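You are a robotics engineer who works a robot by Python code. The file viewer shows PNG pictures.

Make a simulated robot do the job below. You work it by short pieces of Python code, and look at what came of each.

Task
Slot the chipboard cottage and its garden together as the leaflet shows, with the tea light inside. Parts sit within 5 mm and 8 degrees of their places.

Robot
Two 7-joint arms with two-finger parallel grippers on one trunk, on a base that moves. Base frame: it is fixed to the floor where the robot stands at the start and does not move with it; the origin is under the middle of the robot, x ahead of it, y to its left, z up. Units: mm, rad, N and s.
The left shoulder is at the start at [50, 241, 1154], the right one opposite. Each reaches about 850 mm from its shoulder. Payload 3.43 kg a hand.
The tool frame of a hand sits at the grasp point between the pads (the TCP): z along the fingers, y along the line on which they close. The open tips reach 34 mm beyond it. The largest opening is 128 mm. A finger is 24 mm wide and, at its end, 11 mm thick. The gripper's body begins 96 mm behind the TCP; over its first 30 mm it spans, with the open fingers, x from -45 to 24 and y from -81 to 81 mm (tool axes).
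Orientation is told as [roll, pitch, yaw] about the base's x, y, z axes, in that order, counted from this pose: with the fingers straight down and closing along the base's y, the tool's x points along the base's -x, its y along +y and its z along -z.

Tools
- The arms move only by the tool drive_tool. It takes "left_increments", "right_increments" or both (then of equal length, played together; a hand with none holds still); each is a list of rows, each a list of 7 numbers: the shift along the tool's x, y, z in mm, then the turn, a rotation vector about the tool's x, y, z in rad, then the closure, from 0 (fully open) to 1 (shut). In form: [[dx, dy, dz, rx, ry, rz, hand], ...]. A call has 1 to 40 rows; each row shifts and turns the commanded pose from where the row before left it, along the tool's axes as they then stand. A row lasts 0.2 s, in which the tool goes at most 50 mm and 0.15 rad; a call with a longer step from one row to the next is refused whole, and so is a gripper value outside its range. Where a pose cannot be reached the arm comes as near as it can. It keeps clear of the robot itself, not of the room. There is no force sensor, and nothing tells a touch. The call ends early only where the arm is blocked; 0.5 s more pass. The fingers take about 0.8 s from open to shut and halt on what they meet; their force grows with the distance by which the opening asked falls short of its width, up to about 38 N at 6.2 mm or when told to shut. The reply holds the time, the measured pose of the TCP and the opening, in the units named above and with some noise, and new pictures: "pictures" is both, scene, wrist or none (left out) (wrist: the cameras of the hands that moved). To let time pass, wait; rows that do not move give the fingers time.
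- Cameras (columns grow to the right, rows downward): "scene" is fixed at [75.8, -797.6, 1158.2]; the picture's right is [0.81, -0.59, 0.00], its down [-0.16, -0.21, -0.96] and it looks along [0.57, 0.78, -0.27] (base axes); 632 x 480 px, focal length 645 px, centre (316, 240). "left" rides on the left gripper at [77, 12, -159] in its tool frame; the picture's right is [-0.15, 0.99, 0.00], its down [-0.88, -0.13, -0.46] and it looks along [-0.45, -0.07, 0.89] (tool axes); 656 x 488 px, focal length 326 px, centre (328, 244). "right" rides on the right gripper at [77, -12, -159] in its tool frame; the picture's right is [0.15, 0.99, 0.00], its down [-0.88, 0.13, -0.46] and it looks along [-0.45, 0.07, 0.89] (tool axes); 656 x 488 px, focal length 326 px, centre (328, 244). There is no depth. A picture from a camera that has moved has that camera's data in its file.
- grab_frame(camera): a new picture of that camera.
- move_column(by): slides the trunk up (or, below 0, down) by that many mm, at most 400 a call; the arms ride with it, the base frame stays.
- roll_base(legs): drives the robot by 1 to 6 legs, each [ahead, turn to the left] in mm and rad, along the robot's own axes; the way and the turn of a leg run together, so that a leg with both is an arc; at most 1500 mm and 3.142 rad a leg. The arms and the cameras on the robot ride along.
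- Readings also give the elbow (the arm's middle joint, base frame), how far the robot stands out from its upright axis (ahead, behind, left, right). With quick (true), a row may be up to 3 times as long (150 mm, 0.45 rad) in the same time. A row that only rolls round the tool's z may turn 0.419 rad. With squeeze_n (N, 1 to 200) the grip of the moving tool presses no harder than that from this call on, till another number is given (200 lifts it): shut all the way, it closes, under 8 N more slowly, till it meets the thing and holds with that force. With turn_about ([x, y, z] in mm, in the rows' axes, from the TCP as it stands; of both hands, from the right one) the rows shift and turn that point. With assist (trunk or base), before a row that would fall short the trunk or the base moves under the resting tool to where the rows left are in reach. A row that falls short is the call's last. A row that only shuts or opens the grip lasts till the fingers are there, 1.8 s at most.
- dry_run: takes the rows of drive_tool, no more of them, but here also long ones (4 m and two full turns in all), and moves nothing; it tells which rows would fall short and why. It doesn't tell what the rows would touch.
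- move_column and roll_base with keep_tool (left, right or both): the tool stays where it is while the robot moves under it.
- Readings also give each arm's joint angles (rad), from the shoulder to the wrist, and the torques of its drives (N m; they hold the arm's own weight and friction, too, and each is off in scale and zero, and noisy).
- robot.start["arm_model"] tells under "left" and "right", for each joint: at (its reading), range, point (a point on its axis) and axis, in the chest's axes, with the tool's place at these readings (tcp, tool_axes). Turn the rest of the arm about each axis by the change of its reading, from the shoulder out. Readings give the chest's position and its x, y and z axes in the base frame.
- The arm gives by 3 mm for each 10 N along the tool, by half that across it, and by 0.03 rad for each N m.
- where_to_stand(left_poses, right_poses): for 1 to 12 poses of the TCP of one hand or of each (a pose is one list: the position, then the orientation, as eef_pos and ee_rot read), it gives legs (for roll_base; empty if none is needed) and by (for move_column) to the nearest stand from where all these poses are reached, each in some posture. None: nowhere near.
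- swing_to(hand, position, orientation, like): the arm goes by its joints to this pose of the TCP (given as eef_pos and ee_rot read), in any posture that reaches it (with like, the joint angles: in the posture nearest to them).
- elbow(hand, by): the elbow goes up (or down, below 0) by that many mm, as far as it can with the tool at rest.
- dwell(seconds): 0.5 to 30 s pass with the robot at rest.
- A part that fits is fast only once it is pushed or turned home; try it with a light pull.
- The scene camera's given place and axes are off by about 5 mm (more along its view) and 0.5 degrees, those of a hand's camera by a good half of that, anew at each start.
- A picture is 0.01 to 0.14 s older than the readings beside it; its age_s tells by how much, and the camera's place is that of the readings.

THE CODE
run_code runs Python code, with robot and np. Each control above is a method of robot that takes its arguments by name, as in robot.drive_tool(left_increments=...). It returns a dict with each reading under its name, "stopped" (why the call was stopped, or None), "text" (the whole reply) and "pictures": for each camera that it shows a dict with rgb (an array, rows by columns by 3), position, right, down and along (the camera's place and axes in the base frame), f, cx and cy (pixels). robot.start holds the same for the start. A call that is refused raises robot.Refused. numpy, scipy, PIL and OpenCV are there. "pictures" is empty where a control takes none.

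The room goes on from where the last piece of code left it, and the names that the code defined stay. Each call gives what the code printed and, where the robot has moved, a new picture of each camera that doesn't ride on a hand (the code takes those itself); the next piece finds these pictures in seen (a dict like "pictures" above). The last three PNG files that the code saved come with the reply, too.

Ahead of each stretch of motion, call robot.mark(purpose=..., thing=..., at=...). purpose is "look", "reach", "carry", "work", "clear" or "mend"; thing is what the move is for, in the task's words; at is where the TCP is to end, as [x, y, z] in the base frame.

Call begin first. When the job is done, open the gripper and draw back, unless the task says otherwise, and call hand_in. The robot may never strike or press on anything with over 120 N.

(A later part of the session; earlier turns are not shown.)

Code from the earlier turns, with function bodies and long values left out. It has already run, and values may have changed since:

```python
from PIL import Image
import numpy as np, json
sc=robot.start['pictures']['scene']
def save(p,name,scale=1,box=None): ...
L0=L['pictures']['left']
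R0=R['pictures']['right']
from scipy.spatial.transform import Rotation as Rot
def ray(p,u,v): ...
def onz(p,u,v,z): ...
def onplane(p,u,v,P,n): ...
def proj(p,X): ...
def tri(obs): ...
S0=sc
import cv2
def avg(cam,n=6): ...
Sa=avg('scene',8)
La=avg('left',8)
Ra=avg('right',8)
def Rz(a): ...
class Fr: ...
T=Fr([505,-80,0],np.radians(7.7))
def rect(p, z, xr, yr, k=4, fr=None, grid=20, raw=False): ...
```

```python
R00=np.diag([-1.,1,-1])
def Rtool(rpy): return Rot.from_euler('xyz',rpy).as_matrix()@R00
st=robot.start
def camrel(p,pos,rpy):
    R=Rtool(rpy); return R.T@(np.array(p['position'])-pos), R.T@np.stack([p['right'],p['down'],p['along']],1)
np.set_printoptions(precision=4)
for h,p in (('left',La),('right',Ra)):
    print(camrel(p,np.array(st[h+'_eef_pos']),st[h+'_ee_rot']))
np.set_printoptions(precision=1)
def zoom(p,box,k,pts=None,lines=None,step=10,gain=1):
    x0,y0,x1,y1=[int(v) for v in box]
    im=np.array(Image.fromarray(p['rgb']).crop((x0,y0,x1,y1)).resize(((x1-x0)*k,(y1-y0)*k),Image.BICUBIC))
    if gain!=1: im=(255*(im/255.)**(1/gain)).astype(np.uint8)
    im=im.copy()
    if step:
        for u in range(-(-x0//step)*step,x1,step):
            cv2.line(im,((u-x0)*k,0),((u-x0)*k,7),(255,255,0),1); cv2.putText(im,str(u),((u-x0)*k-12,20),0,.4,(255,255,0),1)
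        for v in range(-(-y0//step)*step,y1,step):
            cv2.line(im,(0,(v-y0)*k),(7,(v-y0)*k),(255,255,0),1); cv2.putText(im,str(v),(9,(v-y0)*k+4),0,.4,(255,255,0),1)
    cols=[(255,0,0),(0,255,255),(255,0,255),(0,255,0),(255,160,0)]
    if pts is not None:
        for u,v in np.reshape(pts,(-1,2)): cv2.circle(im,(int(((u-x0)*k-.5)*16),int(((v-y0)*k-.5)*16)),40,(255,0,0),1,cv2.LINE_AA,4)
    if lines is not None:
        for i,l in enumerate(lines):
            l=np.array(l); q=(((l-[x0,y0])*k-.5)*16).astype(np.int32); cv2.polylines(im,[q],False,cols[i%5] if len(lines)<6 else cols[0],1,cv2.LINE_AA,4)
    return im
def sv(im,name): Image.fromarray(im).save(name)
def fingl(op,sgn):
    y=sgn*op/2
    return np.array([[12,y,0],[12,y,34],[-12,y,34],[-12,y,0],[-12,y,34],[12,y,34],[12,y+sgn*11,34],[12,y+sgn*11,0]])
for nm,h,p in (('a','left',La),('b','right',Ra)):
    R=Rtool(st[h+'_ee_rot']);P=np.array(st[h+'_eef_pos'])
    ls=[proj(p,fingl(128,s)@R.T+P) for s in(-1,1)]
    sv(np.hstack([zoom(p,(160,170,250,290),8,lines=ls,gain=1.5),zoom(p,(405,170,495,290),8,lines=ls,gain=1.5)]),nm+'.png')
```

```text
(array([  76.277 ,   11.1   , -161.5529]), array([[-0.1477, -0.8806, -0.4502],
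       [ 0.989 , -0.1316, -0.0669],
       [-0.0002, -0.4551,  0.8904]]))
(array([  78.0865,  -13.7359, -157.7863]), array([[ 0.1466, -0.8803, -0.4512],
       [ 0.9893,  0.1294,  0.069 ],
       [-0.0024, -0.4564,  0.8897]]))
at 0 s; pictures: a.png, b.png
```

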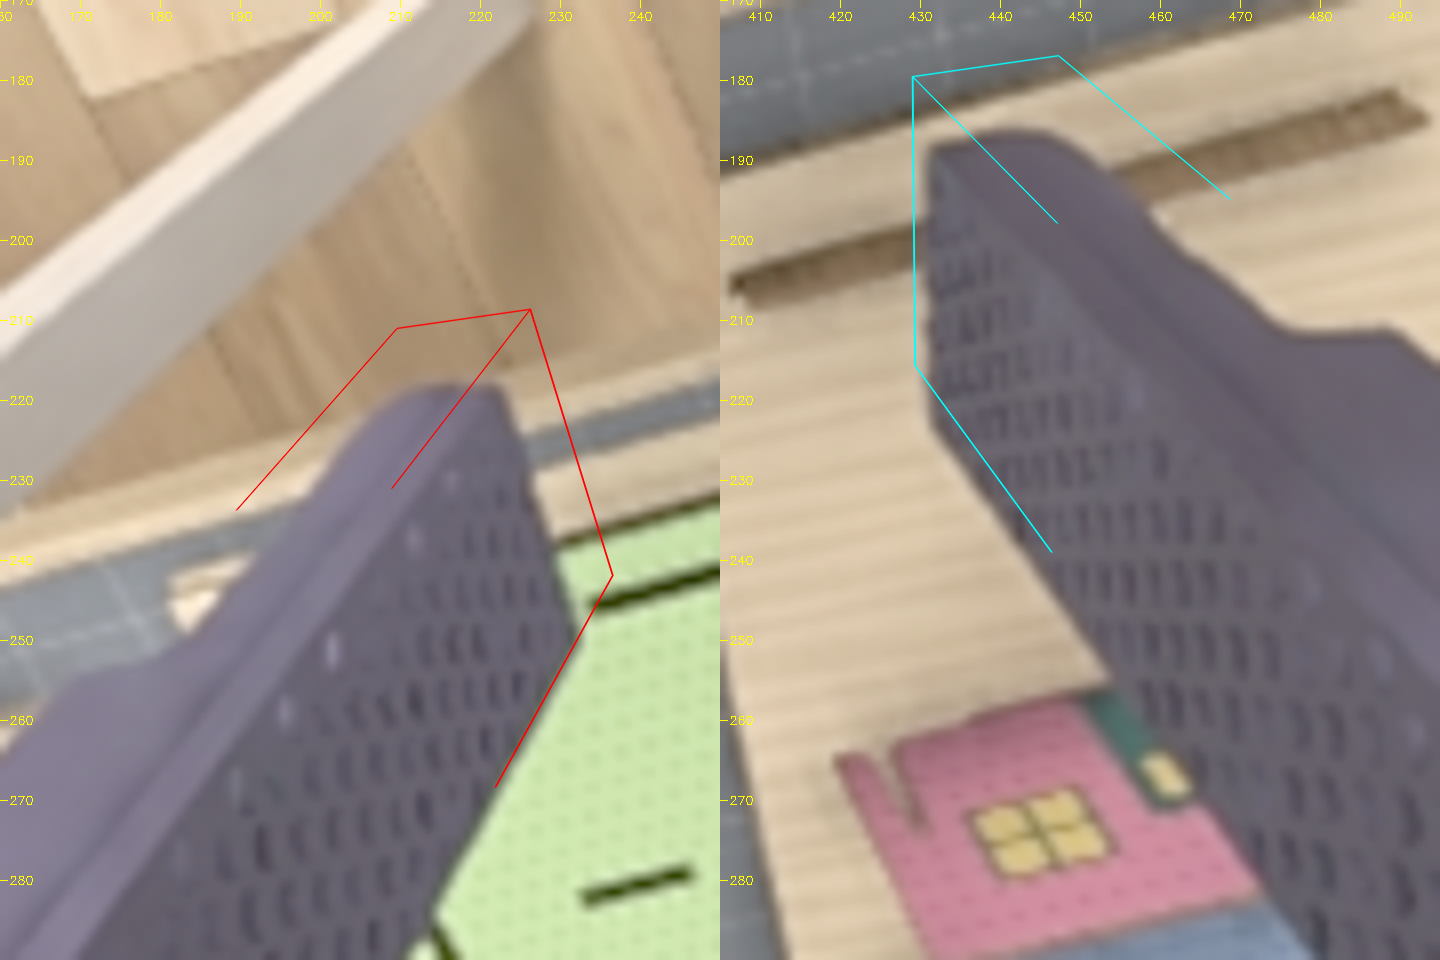

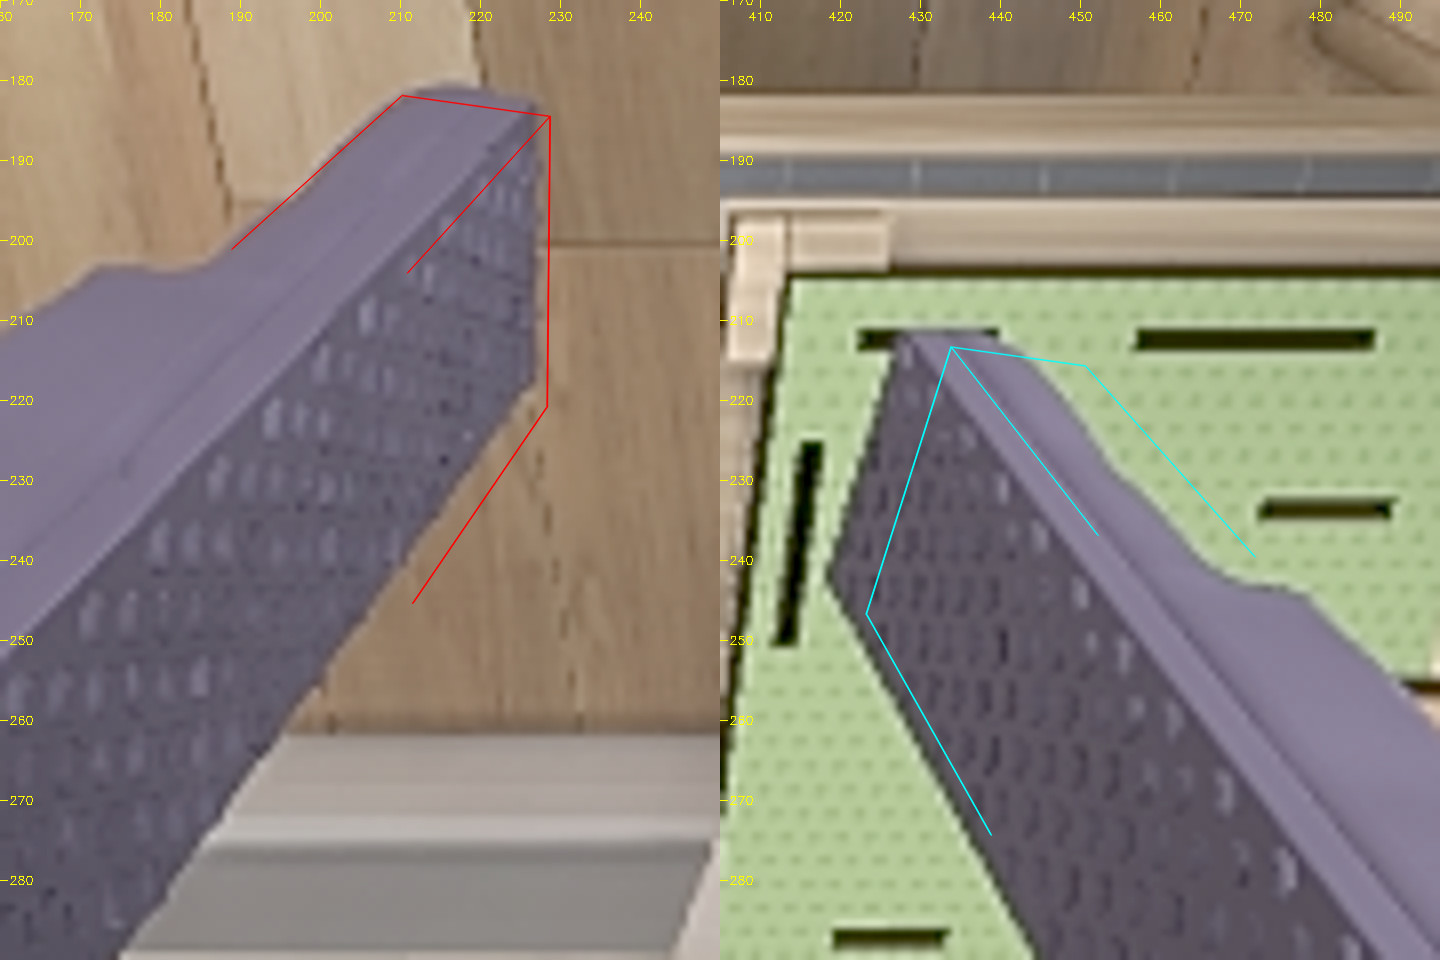

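```python
sv(rect(Sa,816,(-140,380),(-400,380),1.8,grid=50),'a.png')
sv(rect(Ra,816,(-140,380),(-400,380),1.8,grid=50),'b.png')
sv(rect(La,816,(-140,380),(-400,380),1.8,grid=50),'c.png')
```

```text
at 0 s; pictures: a.png, b.png, c.png
```

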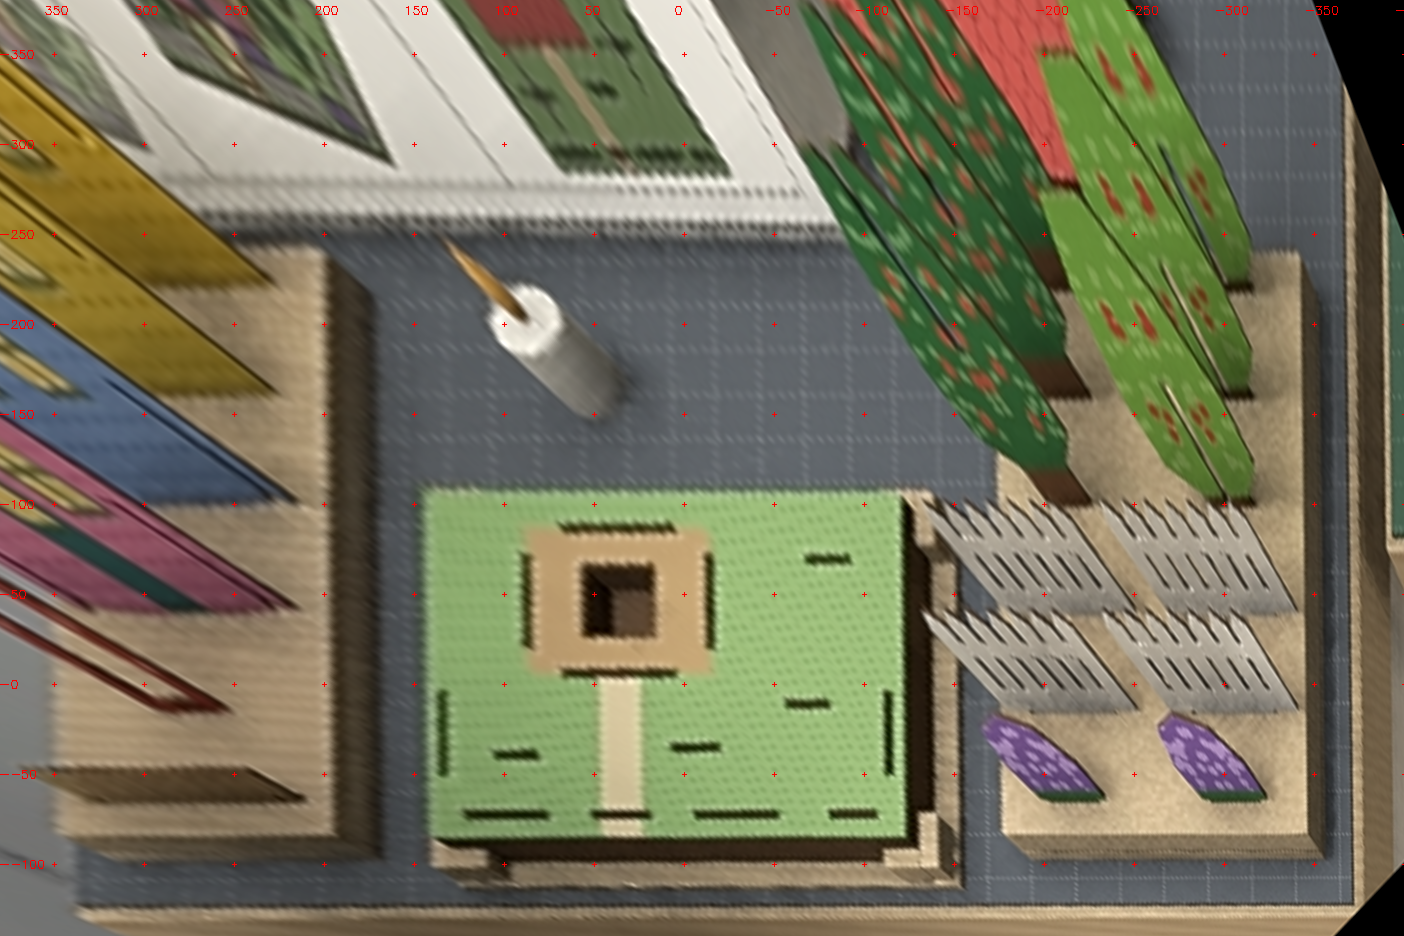

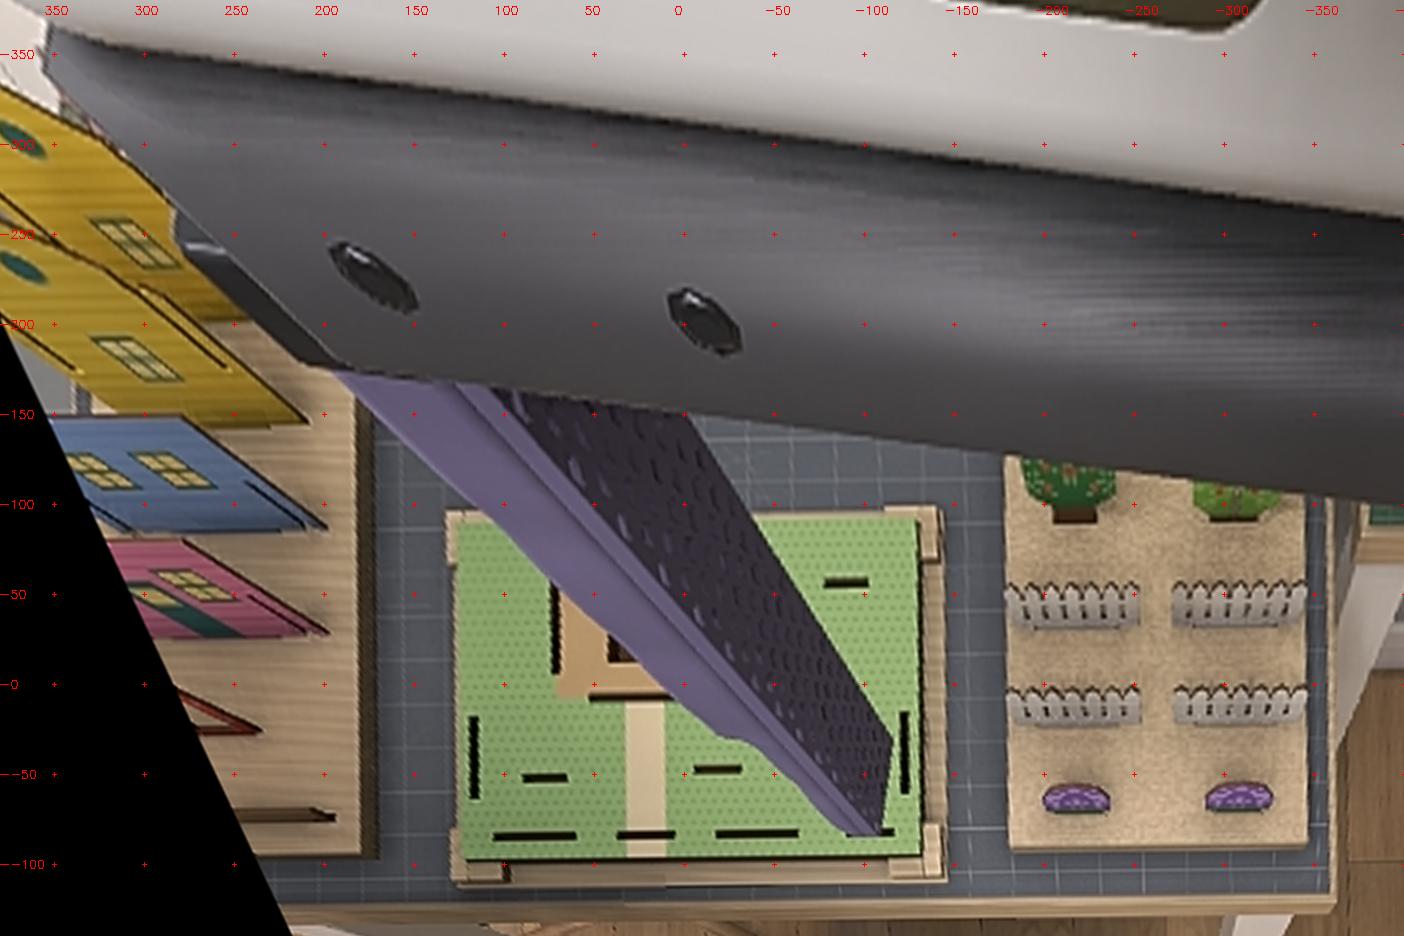

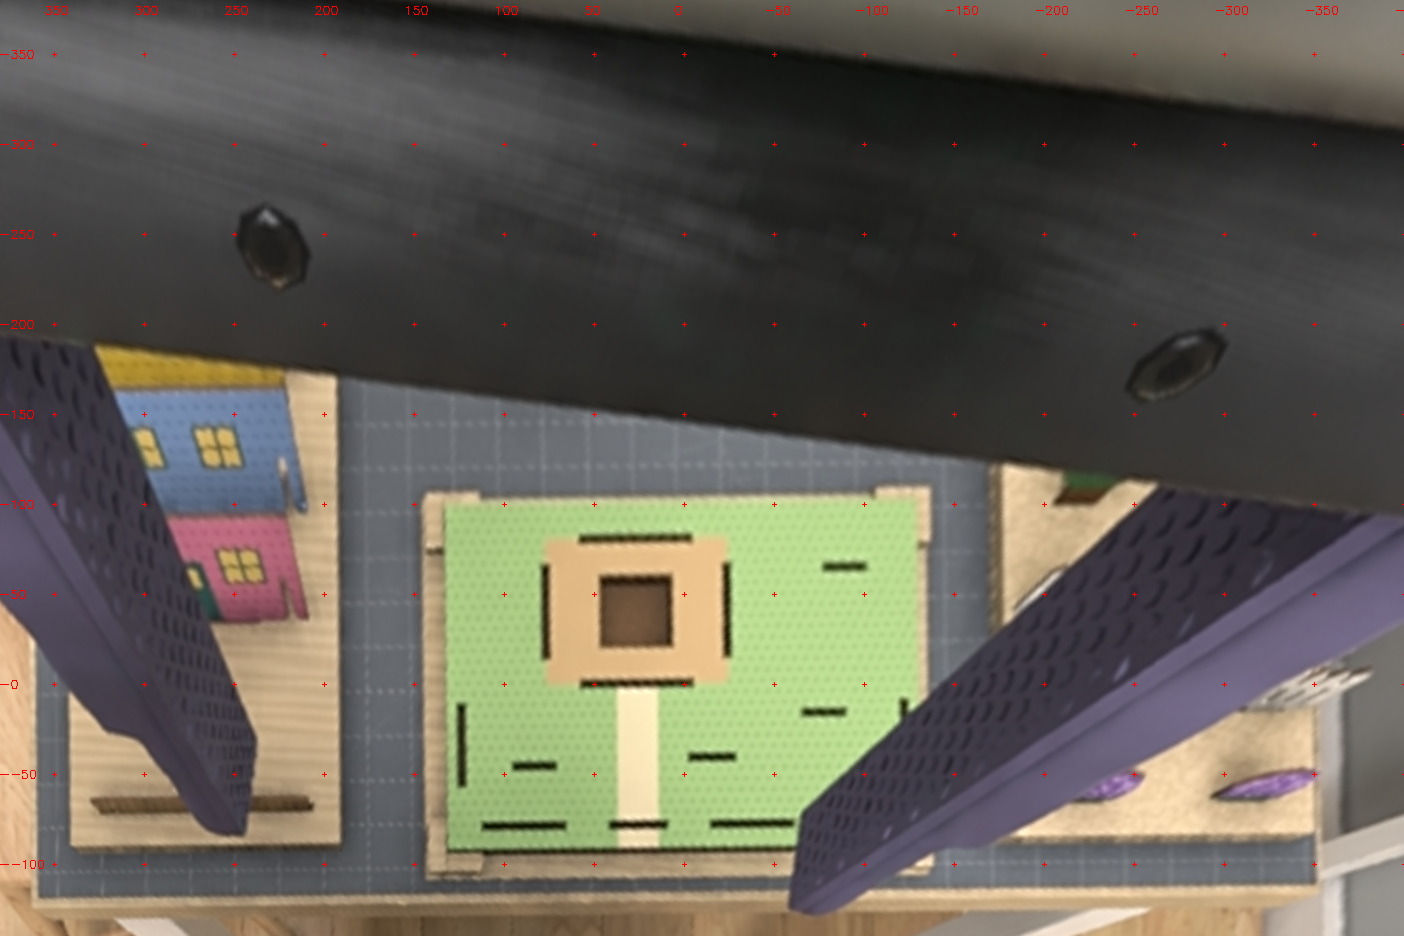

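```python
def rectv(p,x,yr,zr,k=4,fr=None,grid=10,axis='x',gain=1):
    # vertical plane local x = const (axis x; seen from -x) or local y = const (seen from -y: right = +x)
    fr=fr or T
    zs=np.arange(zr[1],zr[0],-1/k)-.5/k
    ys=(np.arange(yr[1],yr[0],-1/k)-.5/k) if axis=='x' else (np.arange(yr[0],yr[1],1/k)+.5/k)
    Z,Y=np.meshgrid(zs,ys,indexing='ij')
    P=np.stack([np.full_like(Z,x),Y,Z],-1) if axis=='x' else np.stack([Y,np.full_like(Z,x),Z],-1)
    uv=proj(p,fr.w(P)).astype(np.float32)
    im=cv2.remap(p['rgb'],uv[...,0]-.5,uv[...,1]-.5,cv2.INTER_CUBIC).copy()
    if gain!=1: im=(255*(im/255.)**(1/gain)).astype(np.uint8)
    cc=lambda y:int(round(((yr[1]-y) if axis=='x' else (y-yr[0]))*k))
    if grid:
        for z in np.arange(np.ceil(zr[0]/grid)*grid,zr[1],grid):
            r=int(round((zr[1]-z)*k)); cv2.putText(im,'%d'%z,(0,r+4),0,.35,(255,0,0),1)
            for y in np.arange(np.ceil(yr[0]/grid)*grid,yr[1],grid): cv2.drawMarker(im,(cc(y),r),(255,0,0),cv2.MARKER_CROSS,3,1)
        for y in np.arange(np.ceil(yr[0]/grid)*grid,yr[1],grid*(2 if grid*k<45 else 1)): cv2.putText(im,'%d'%y,(cc(y)-10,12),0,.35,(255,0,0),1)
    return im
a=np.hstack([rectv(Sa,x,(195,335),(805,960),3.6) for x in(-68,-19,35)]); b=np.hstack([rectv(Sa,x,(195,335),(805,960),3.6) for x in(95,155,215)])
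sv(np.vstack([a,b]),'a.png')
sv(np.hstack([rectv(Sa,x,(y-45,y+45),(805,930),4) for x,y in((-67,-217),(-17,-217),(98,-217),(98,-307))]),'b.png')
print('tea',T.l(onz(Sa,323,283,806)))
for u,v in((245,60),(368,42)): print('wheel',onz(La,u,v,80))
for u,v in((445,45),(555,60)): print('wheel',onz(Ra,u,v,80))
print('legs',onz(La,222,167,0),onz(La,393,112,0),'stool',onz(La,481,99,0),onz(La,406,152,0))
# roof: ridge ends and eave
for z in(860,870,880): print(z,T.l(onz(Sa,479,251,z)),T.l(onz(Sa,554.5,271.5,z)))
print('eave',T.l(onz(Sa,569.5,298,806)))
print('leaflet',T.l(onz(Sa,424,291,806)),T.l(onz(Sa,279,249,806)))
```

```text
tea [185.4  71.2 806. ]
wheel [ 143.7 -224.6   80. ]
wheel [152.7 164.1  80. ]
wheel [134.4 -23.5  80. ]
wheel [122.7 339.8  80. ]
legs [ 476.4 -424.8    0. ] [375.4 242.6   0. ] stool [378.4 553.3   0. ] [524.5 283.3   0. ]
860 [ 373.9 -102.3  860. ] [ 361.4 -239.5  860. ]
870 [ 343.9 -120.8  870. ] [ 331.8 -253.4  870. ]
880 [ 313.8 -139.3  880. ] [ 302.2 -267.3  880. ]
eave [ 413.1 -243.5  806. ]
leaflet [275.3 -68.2 806. ] [264.1 275.9 806. ]
at 0 s; pictures: a.png, b.png
```

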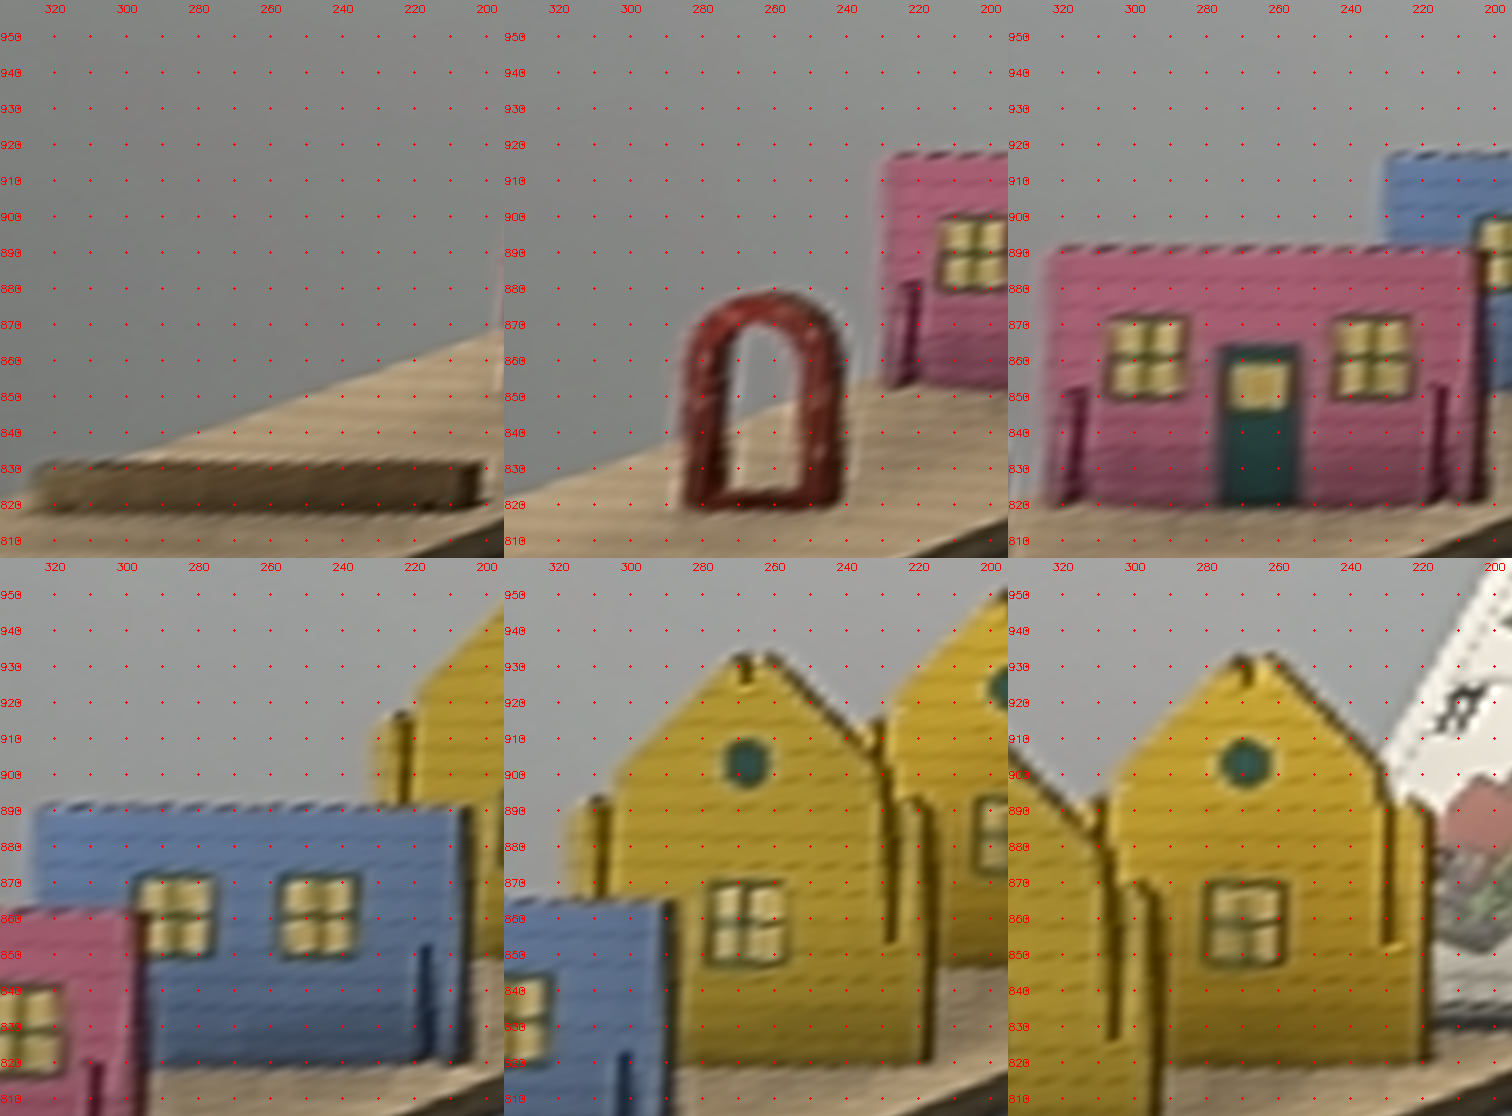

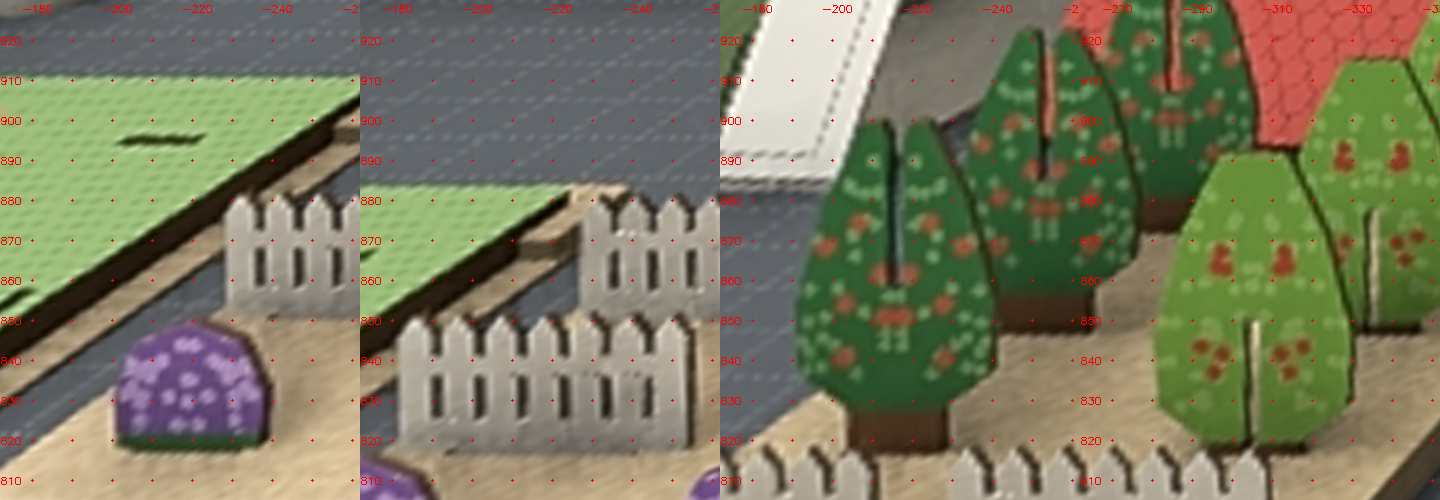

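```python
print(tri([(La,247,50),(Ra,445,42)]),tri([(La,368,32),(Ra,555,58)]))
sv(np.vstack([zoom(La,(160,0,440,90),5,gain=1.4),zoom(Ra,(376,0,656,90),5,gain=1.4)]),'a.png')
AM=robot.start['arm_model']
def fk(h,q,full=False):
    m=AM[h]; R=np.eye(3); t=np.zeros(3); pts=[];axs=[]
    for i in range(7):
        a=np.array(m['axis'][i]);a/=np.linalg.norm(a);p=np.array(m['point'][i])
        pts.append(R@p+t);axs.append(R@a)
        Ri=Rot.from_rotvec(a*(q[i]-m['at'][i])).as_matrix()
        t=R@(p-Ri@p)+t; R=R@Ri
    P=R@np.array(m['tcp'])+t; Rt=R@np.array(m['tool_axes']).T
    return (P,Rt,np.array(pts),np.array(axs)) if full else (P,Rt)
def ik(h,P,R,q0,it=60):
    q=np.array(q0,float); rg=np.array(AM[h]['range']); mid=rg.mean(1); hw=(rg[:,1]-rg[:,0])/2
    for k in range(it):
        p,r,pts,axs=fk(h,q,True)
        e=np.r_[(P-p)/300,Rot.from_matrix(R@r.T).as_rotvec()]
        J=np.vstack([np.cross(axs,p-pts).T/300,axs.T])
        Ji=J.T@np.linalg.inv(J@J.T+1e-3*np.eye(6))
        x=(q-mid)/hw; g=-x**5*0.15
        dq=Ji@e+(np.eye(7)-Ji@J)@g*(k<it-15)
        dq*=min(1,.3/np.abs(dq).max()); q=np.clip(q+dq,rg[:,0],rg[:,1])
    p,r=fk(h,q)
    return q,np.linalg.norm(P-p)+300*np.linalg.norm(Rot.from_matrix(R@r.T).as_rotvec()),np.min(np.minimum(q-rg[:,0],rg[:,1]-q))
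print(robot.where_to_stand(right_poses=[[867,-220,920,0,0,0.134],[540,-47,1010,0,0,0.134],[470,-305,870,0,0,-1.44],[763,-355,910,0,0,-1.44]],left_poses=[[684,212,940,0,0,1.70],[402,173,860,0,0,1.70]]))
```

```text
(array([ 162.7, -135.2,  452.8]), [array([1.7, 5.3]), array([ 1.3, -5.4])]) (array([160.8, 124.8, 437.4]), [array([0.4, 2. ]), array([ 0.7, -1.8])])
{'stopped': None, 'text': 'legs: None\nby: None', 'legs': None, 'by': None, 'pictures': {}}
at 0 s; pictures: scene, a.png
```

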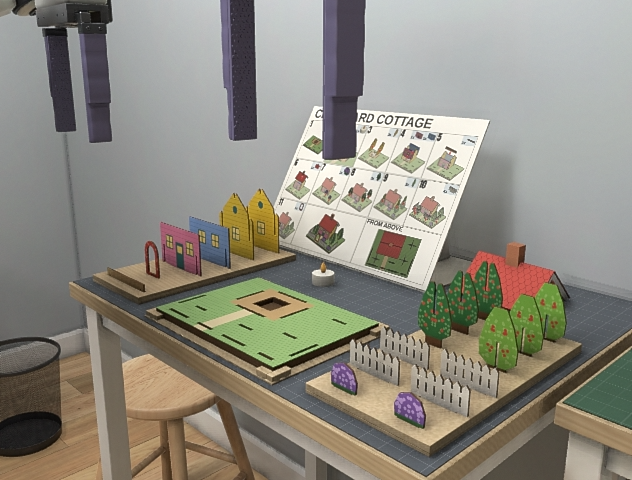

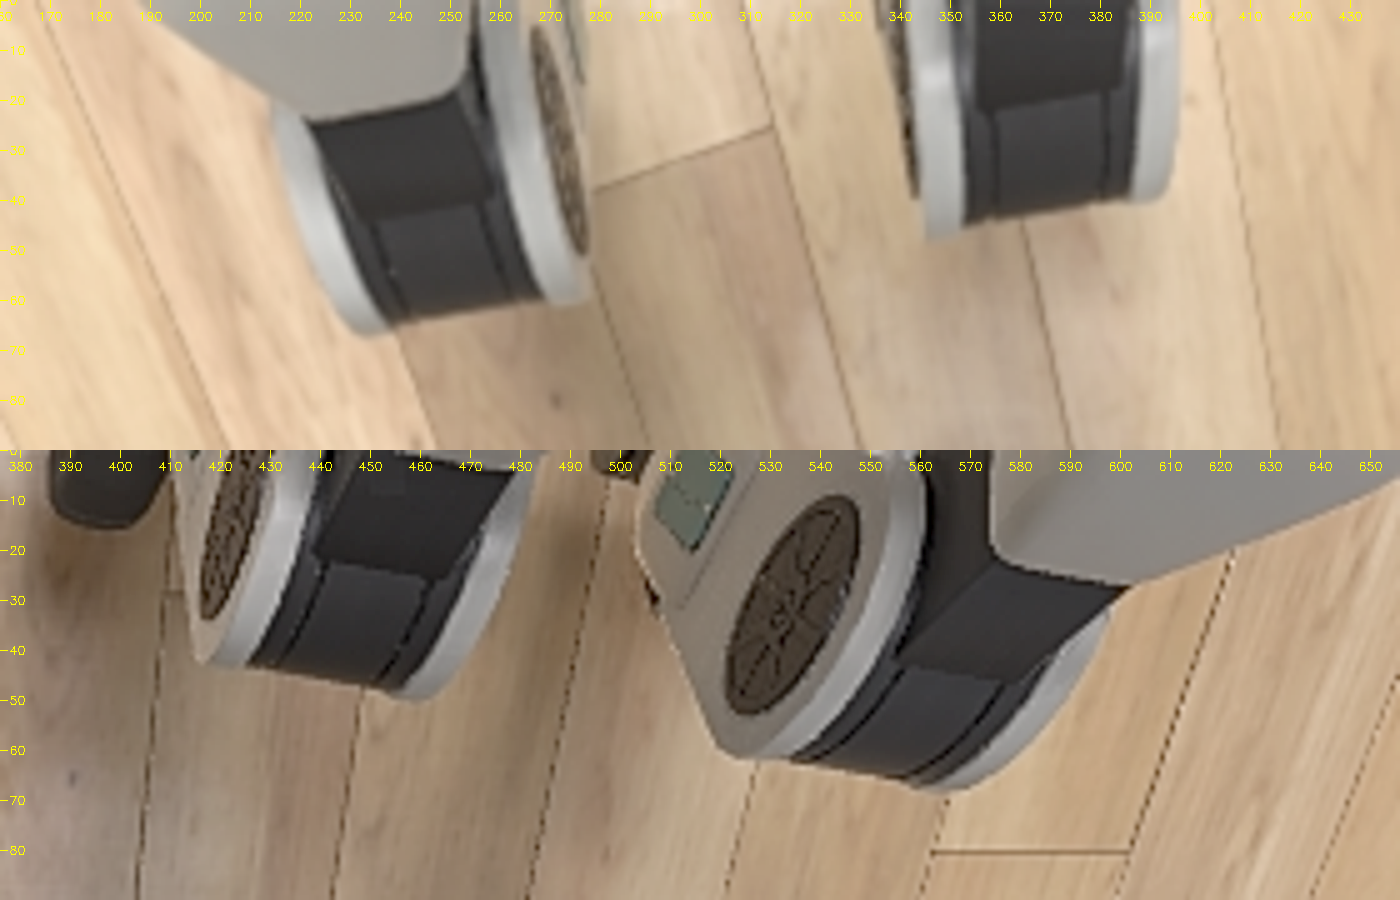

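```python
def Rd(yaw,pitch=0,roll=0):
    # tool rotation in world: lean (about table axes) then yaw, angles in degrees relative to the table frame
    return Rz(T.a)@Rot.from_euler('y',-pitch,degrees=True).as_matrix()@Rot.from_euler('x',roll,degrees=True).as_matrix()@Rz(np.radians(yaw))@R00
def chk(h,Pl,R,stand,q0=None):
    x,y,a,z=stand
    P=Rz(-a)@(T.w(Pl)-[x,y,z]); R=Rz(-a)@R
    best=None
    seeds=[q0] if q0 is not None else [[1,1,-.5*(1 if h=='left' else -1),1.5,0,1.5,q7] for q7 in(-1.5,1.5)]+[AM[h]['at']]
    for s in seeds:
        q,e,m=ik(h,P,R,s)
        if best is None or (e>1,-m)<(best[1]>1,-best[2]): best=(q,e,m)
    return best
tests=[('left','gable2',(215,265,940),(90,270)),('left','pink',(35,265,900),(90,270)),('left','ridge',(-68,265,856),(90,270)),('left','tea',(185,71,845),(0,90,180)),
('left','gabL',(38,78,940),(0,180)),('left','gabR',(38,-22,940),(0,180)),('left','front',(-2,28,900),(90,270)),('left','arch',(-80,25,895),(90,270)),
('right','roof',(340,-187,910),(0,-90,-180)),('right','roofP',(38,28,1000),(0,-90,-180)),('right','bush',(-67,-217,865),(-90,-270)),('right','tree3',(218,-307,910),(-90,-270)),
('right','fenceL',(-36,124,865),(0,-180)),('right','fenceFL',(-80,90,865),(-90,-270)),('right','bushP',(-79,-100,865),(-90,-270)),('right','fenceR',(-36,-120,865),(0,-180))]
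for stand in ((170,0,0,1154),(170,0,0,1230),(150,-50,0.0,1200)):
    print(stand)
    for h,n,P,yaws in tests:
        s=''
        for yw in yaws:
            q,e,m=chk(h,P,Rd(yw),stand); s+=' | %d e=%.0f m=%.2f %s'%(yw,e,m,np.round(q,1))
        print(h[0],n,s)
```

```text
(170, 0, 0, 1154)
l gable2  | 90 e=0 m=0.50 [ 1.7  0.7 -1.7  1.5 -1.4  1.5 -0.6] | 270 e=0 m=0.45 [ 1.7  0.7 -1.7  1.5 -1.5  1.5  2.6]
l pink  | 90 e=0 m=0.23 [ 1.7  0.9 -1.7  2.3 -1.6  1.5 -0.1] | 270 e=63 m=0.00 [ 1.6  0.9 -1.7  2.3 -1.6  1.5 -3. ]
l ridge  | 90 e=50 m=0.00 [ 1.3  0.9 -1.6  2.5 -1.9  1.6  0.2] | 270 e=52 m=0.00 [ 1.5  0.9 -1.8  2.5 -1.9  1.5 -2.9]
l tea  | 0 e=0 m=0.56 [ 1.5  0.2 -1.7  1.3 -1.6  1.4 -1.9] | 90 e=0 m=0.56 [ 1.5  0.2 -1.7  1.3 -1.6  1.4 -0.3] | 180 e=0 m=0.56 [ 1.5  0.2 -1.7  1.3 -1.6  1.4  1.2]
l gabL  | 0 e=0 m=0.60 [ 1.8  0.3 -1.7  1.9 -1.4  1.4 -1.4] | 180 e=0 m=0.58 [ 1.8  0.3 -1.7  1.9 -1.4  1.4  1.7]
l gabR  | 0 e=0 m=0.34 [ 1.8 -0.1 -1.7  1.5 -1.4  1.4 -1.4] | 180 e=0 m=0.34 [ 1.7 -0.1 -1.7  1.5 -1.4  1.5  1.7]
l front  | 90 e=0 m=0.47 [ 1.7  0.1 -1.7  1.8 -1.5  1.4  0.3] | 270 e=0 m=0.16 [ 1.7  0.1 -1.7  1.8 -1.5  1.4 -2.8]
l arch  | 90 e=0 m=0.37 [ 1.7 -0.  -1.7  2.  -1.5  1.4  0.6] | 270 e=0 m=0.37 [ 1.7 -0.  -1.7  2.  -1.5  1.4 -2.6]
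r roof  | 0 e=42 m=0.15 [ 1.5 -0.2  1.5  0.4  1.6  1.5  2.8] | -90 e=45 m=0.30 [ 1.5  0.1 -1.2  0.3 -2.   1.6 -1.5] | -180 e=43 m=0.30 [ 1.5  0.1 -1.3  0.3 -1.8  1.6  0.1]
r roofP  | 0 e=0 m=0.49 [ 1.9  0.4 -1.7  1.9 -1.3  1.5 -1.8] | -90 e=0 m=0.50 [ 1.9  0.4 -1.7  1.9 -1.3  1.5 -0.2] | -180 e=0 m=0.51 [ 1.9  0.4 -1.7  1.9 -1.3  1.5  1.4]
r bush  | -90 e=0 m=0.12 [-0.6  2.1  0.2  2.4 -1.6  1.  -0.7] | -270 e=0 m=0.12 [ 0.6  1.3 -0.8  2.4 -1.8  1.6  2.4]
r tree3  | -90 e=0 m=0.42 [ 1.5  0.7 -1.5  1.  -1.6  1.6 -1.4] | -270 e=0 m=0.42 [ 1.5  0.7 -1.5  1.  -1.6  1.6  1.7]
r fenceL  | 0 e=0 m=0.49 [ 1.5  0.1 -1.7  2.  -1.7  1.5 -1.4] | -180 e=0 m=0.49 [ 1.6  0.1 -1.7  2.  -1.6  1.4  1.8]
r fenceFL  | -90 e=0 m=0.31 [ 1.6  0.2 -1.8  2.2 -1.7  1.4  0.3] | -270 e=0 m=0.20 [ 1.7  0.2 -1.8  2.2 -1.6  1.3 -2.8]
r bushP  | -90 e=0 m=0.02 [-1.   2.5  0.7  2.5 -1.6  0.9 -0.1] | -270 e=0 m=0.02 [ 1.1  1.  -1.3  2.5 -1.9  1.7  2.9]
r fenceR  | 0 e=0 m=0.17 [ 1.3  1.  -1.5  2.3 -1.8  1.6 -1.9] | -180 e=0 m=0.17 [ 1.3  1.  -1.4  2.3 -1.8  1.6  1.2]
(170, 0, 0, 1230)
l gable2  | 90 e=0 m=0.59 [ 1.5  0.7 -1.7  1.5 -1.6  1.4 -0.6] | 270 e=0 m=0.45 [ 1.5  0.7 -1.6  1.5 -1.7  1.5  2.6]
l pink  | 90 e=0 m=0.28 [ 1.4  0.9 -1.7  2.2 -1.8  1.4 -0.1] | 270 e=0 m=0.03 [ 0.9  0.9 -1.2  2.2 -2.   1.7  3. ]
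l ridge  | 90 e=0 m=0.04 [ 1.2  0.9 -1.8  2.5 -2.2  1.4  0.2] | 270 e=0 m=0.04 [ 1.5  0.8 -2.1  2.5 -2.1  1.3 -2.8]
l tea  | 0 e=0 m=0.53 [ 1.3  0.1 -1.7  1.2 -1.7  1.3 -1.9] | 90 e=0 m=0.53 [ 1.3  0.1 -1.7  1.2 -1.7  1.3 -0.4] | 180 e=0 m=0.53 [ 1.3  0.1 -1.6  1.2 -1.8  1.4  1.2]
l gabL  | 0 e=0 m=0.64 [ 1.6  0.2 -1.8  1.9 -1.6  1.4 -1.4] | 180 e=0 m=0.60 [ 1.6  0.3 -1.7  1.9 -1.6  1.4  1.7]
l gabR  | 0 e=0 m=0.33 [ 1.6 -0.1 -1.7  1.5 -1.6  1.4 -1.4] | 180 e=0 m=0.34 [ 1.5 -0.1 -1.7  1.5 -1.6  1.5  1.7]
l front  | 90 e=0 m=0.47 [ 1.5  0.1 -1.8  1.8 -1.7  1.4  0.3] | 270 e=0 m=0.17 [ 1.6  0.  -1.9  1.8 -1.7  1.3 -2.8]
l arch  | 90 e=0 m=0.37 [ 1.4 -0.  -1.8  1.9 -1.8  1.4  0.6] | 270 e=0 m=0.35 [ 1.5 -0.1 -1.9  1.9 -1.7  1.3 -2.6]
r roof  | 0 e=93 m=0.10 [ 1.4  0.1 -1.3  0.3 -1.8  1.5 -2.9] | -90 e=51 m=0.38 [ 1.4  0.2 -1.4  0.4 -1.8  1.4 -1.5] | -180 e=48 m=0.00 [ 1.4 -0.  -1.3  0.  -1.9  1.4 -0.1]
r roofP  | 0 e=0 m=0.53 [ 1.7  0.4 -1.7  2.  -1.5  1.5 -1.7] | -90 e=0 m=0.53 [ 1.7  0.4 -1.7  2.  -1.5  1.5 -0.2] | -180 e=0 m=0.54 [ 1.7  0.4 -1.7  2.  -1.5  1.5  1.4]
r bush  | -90 e=0 m=0.21 [ 0.4  1.2 -0.8  2.3 -2.   1.5 -0.8] | -270 e=0 m=0.21 [ 0.3  1.2 -0.6  2.3 -2.1  1.5  2.3]
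r tree3  | -90 e=0 m=0.52 [ 1.3  0.7 -1.4  1.  -1.7  1.5 -1.4] | -270 e=0 m=0.51 [ 1.3  0.7 -1.4  1.  -1.8  1.5  1.7]
r fenceL  | 0 e=0 m=0.50 [ 1.3  0.1 -1.8  1.9 -1.9  1.4 -1.4] | -180 e=0 m=0.50 [ 1.3  0.1 -1.8  1.9 -1.9  1.5  1.7]
r fenceFL  | -90 e=0 m=0.40 [ 1.3  0.2 -1.8  2.1 -2.   1.5  0.3] | -270 e=0 m=0.22 [ 1.5  0.1 -2.   2.1 -1.8  1.2 -2.8]
r bushP  | -90 e=0 m=0.12 [ 0.8  1.  -1.4  2.4 -2.1  1.6 -0.3] | -270 e=0 m=0.12 [ 0.6  0.9 -1.1  2.4 -2.2  1.7  2.7]
r fenceR  | 0 e=0 m=0.26 [ 1.   1.  -1.4  2.3 -2.   1.5 -2. ] | -180 e=0 m=0.26 [ 0.9  1.  -1.3  2.3 -2.1  1.6  1.1]
(150, -50, 0.0, 1200)
l gable2  | 90 e=0 m=0.54 [ 1.6  0.7 -1.7  1.4 -1.5  1.5 -0.7] | 270 e=0 m=0.49 [ 1.5  0.8 -1.6  1.4 -1.6  1.5  2.4]
l pink  | 90 e=0 m=0.31 [ 1.5  1.1 -1.7  2.2 -1.7  1.4 -0.3] | 270 e=0 m=0.17 [ 1.1  1.  -1.3  2.2 -1.8  1.6  2.8]
l ridge  | 90 e=0 m=0.01 [ 1.2  1.1 -1.7  2.5 -2.   1.4 -0. ] | 270 e=0 m=0.01 [ 0.4  1.  -0.8  2.5 -2.2  1.8  2.9]
l tea  | 0 e=0 m=0.65 [ 1.4  0.2 -1.7  1.2 -1.6  1.3 -2. ] | 90 e=0 m=0.65 [ 1.4  0.2 -1.7  1.2 -1.6  1.3 -0.4] | 180 e=0 m=0.62 [ 1.4  0.3 -1.7  1.2 -1.7  1.4  1.1]
l gabL  | 0 e=0 m=0.59 [ 1.7  0.4 -1.8  1.9 -1.5  1.4 -1.5] | 180 e=0 m=0.57 [ 1.6  0.4 -1.7  1.9 -1.6  1.4  1.6]
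l gabR  | 0 e=0 m=0.49 [ 1.6  0.1 -1.7  1.6 -1.5  1.4 -1.5] | 180 e=0 m=0.50 [ 1.6  0.1 -1.7  1.6 -1.6  1.5  1.7]
l front  | 90 e=0 m=0.62 [ 1.6  0.2 -1.8  1.9 -1.6  1.3  0.2] | 270 e=0 m=0.09 [ 1.6  0.2 -1.8  1.9 -1.6  1.3 -2.9]
l arch  | 90 e=0 m=0.45 [ 1.6  0.1 -1.8  2.1 -1.7  1.3  0.5] | 270 e=0 m=0.37 [ 1.6  0.1 -1.9  2.1 -1.7  1.3 -2.6]
r roof  | 0 e=96 m=0.00 [ 1.5 -0.1 -1.4  0.1 -1.8  1.5 -3. ] | -90 e=70 m=0.35 [ 1.4  0.1 -1.3  0.4 -1.9  1.5 -1.4] | -180 e=74 m=0.30 [ 1.4  0.  -1.3  0.3 -2.   1.5  0.1]
r roofP  | 0 e=0 m=0.53 [ 1.8  0.2 -1.7  1.8 -1.4  1.5 -1.8] | -90 e=0 m=0.53 [ 1.8  0.2 -1.7  1.8 -1.4  1.5 -0.2] | -180 e=0 m=0.54 [ 1.8  0.2 -1.7  1.8 -1.4  1.5  1.4]
r bush  | -90 e=0 m=0.21 [ 0.8  1.1 -1.1  2.3 -2.   1.6 -0.6] | -270 e=0 m=0.21 [ 0.7  1.1 -1.   2.3 -2.   1.6  2.5]
r tree3  | -90 e=0 m=0.48 [ 1.4  0.5 -1.5  0.9 -1.7  1.5 -1.4] | -270 e=0 m=0.48 [ 1.4  0.5 -1.4  0.9 -1.7  1.5  1.8]
r fenceL  | 0 e=0 m=0.35 [ 1.4 -0.1 -1.7  1.7 -1.8  1.4 -1.5] | -180 e=0 m=0.35 [ 1.4 -0.1 -1.7  1.7 -1.8  1.4  1.7]
r fenceFL  | -90 e=0 m=0.44 [ 1.4  0.  -1.8  2.  -1.8  1.4  0.2] | -270 e=0 m=0.14 [ 1.6  0.  -1.9  2.  -1.7  1.3 -2.9]
r bushP  | -90 e=0 m=0.19 [ 1.2  0.8 -1.6  2.3 -2.   1.6 -0.1] | -270 e=0 m=0.09 [ 0.9  0.7 -1.3  2.3 -2.1  1.8  2.9]
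r fenceR  | 0 e=0 m=0.32 [ 1.2  0.8 -1.6  2.2 -1.9  1.5 -1.9] | -180 e=0 m=0.32 [ 1.2  0.8 -1.5  2.2 -1.9  1.5  1.3]
at 0 s; pictures: none, as the robot has not moved
```

```python
LOG=[]   # every reading
VIEWS=[] # hand camera views with readings
def addview(h,r,tag,n=6):
    p=avg(h,n); p['h']=h; p['tag']=tag; p['P']=np.array(r[h+'_eef_pos']); p['rpy']=np.array(r[h+'_ee_rot']); p['q']=np.array(r[h+'_joint angles']); p['op']=r[h+'_opening']; p['r']={k:v for k,v in r.items() if k!='pictures'}
    p.pop('last',None); VIEWS.append(p); return p
for h,p in (('left',La),('right',Ra)):
    p.update(h=h,tag='start',P=np.array(st[h+'_eef_pos']),rpy=np.array(st[h+'_ee_rot']),q=np.array(st[h+'_joint angles']),op=st[h+'_opening'],r={k:v for k,v in st.items() if k!='pictures'}); VIEWS.append(p)
robot.mark(purpose='reach',thing='tea light',at=[679,15,850])
r=robot.roll_base(legs=[[120,0]]); LOG.append(r); print(r['text'])
L1=addview('left',r,'base120');R1=addview('right',r,'base120'); S1=avg('scene',6)
np.set_printoptions(precision=4)
for p in (L1,R1): print(camrel(p,p['P'],p['rpy']))
np.set_printoptions(precision=1)
save(L1,'a.png',2);save(R1,'b.png',2);save(S1,'c.png',6,(260,90,500,300))
```

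```text
t: 1.5
left_eef_pos: [423.4, 17.5, 1101.5]
left_ee_rot: [0.0, -0.002, 0.002]
left_opening: 128.0
left_joint angles: [1.962, 0.283, -1.33, 1.906, -1.096, 1.758, -1.428]
left_joint torques: [10.95, 0.55, 5.52, -2.32, -0.03, -0.11, -0.12]
left_elbow: [444.6, 311.3, 1269.7]
right_eef_pos: [474.2, -363.7, 1126.7]
right_ee_rot: [-0.001, 0.0, 0.0]
right_opening: 128.3
right_joint angles: [-0.164, 2.086, 0.545, 1.895, -0.972, 1.705, -2.59]
right_joint torques: [6.7, 7.98, 4.83, -3.41, 0.05, -0.02, -0.07]
right_elbow: [214.9, -503.0, 1314.7]
trunk travel left (down, up): [-325.0, 76.0]
robot x, y, heading: [114.0, 1.9, -0.003]
stands out: [401.0, 280.0, 366.0, 579.0]
chest position: [120.8, -0.3, 1154.5]
chest axes: [[1.0, 0.0015, -0.0005], [-0.0015, 1.0, 0.0], [0.0005, 0.0, 1.0]]
(array([  78.1593,    9.357 , -161.1566]), array([[-0.1478, -0.8799, -0.4516],
       [ 0.989 , -0.1314, -0.0675],
       [ 0.0002, -0.4565,  0.8897]]))
(array([  77.    ,  -13.5588, -158.7865]), array([[ 0.1473, -0.8811, -0.4494],
       [ 0.9891,  0.1298,  0.0694],
       [-0.0028, -0.4547,  0.8906]]))
at 2 s; pictures: scene, a.png, b.png, c.png
```

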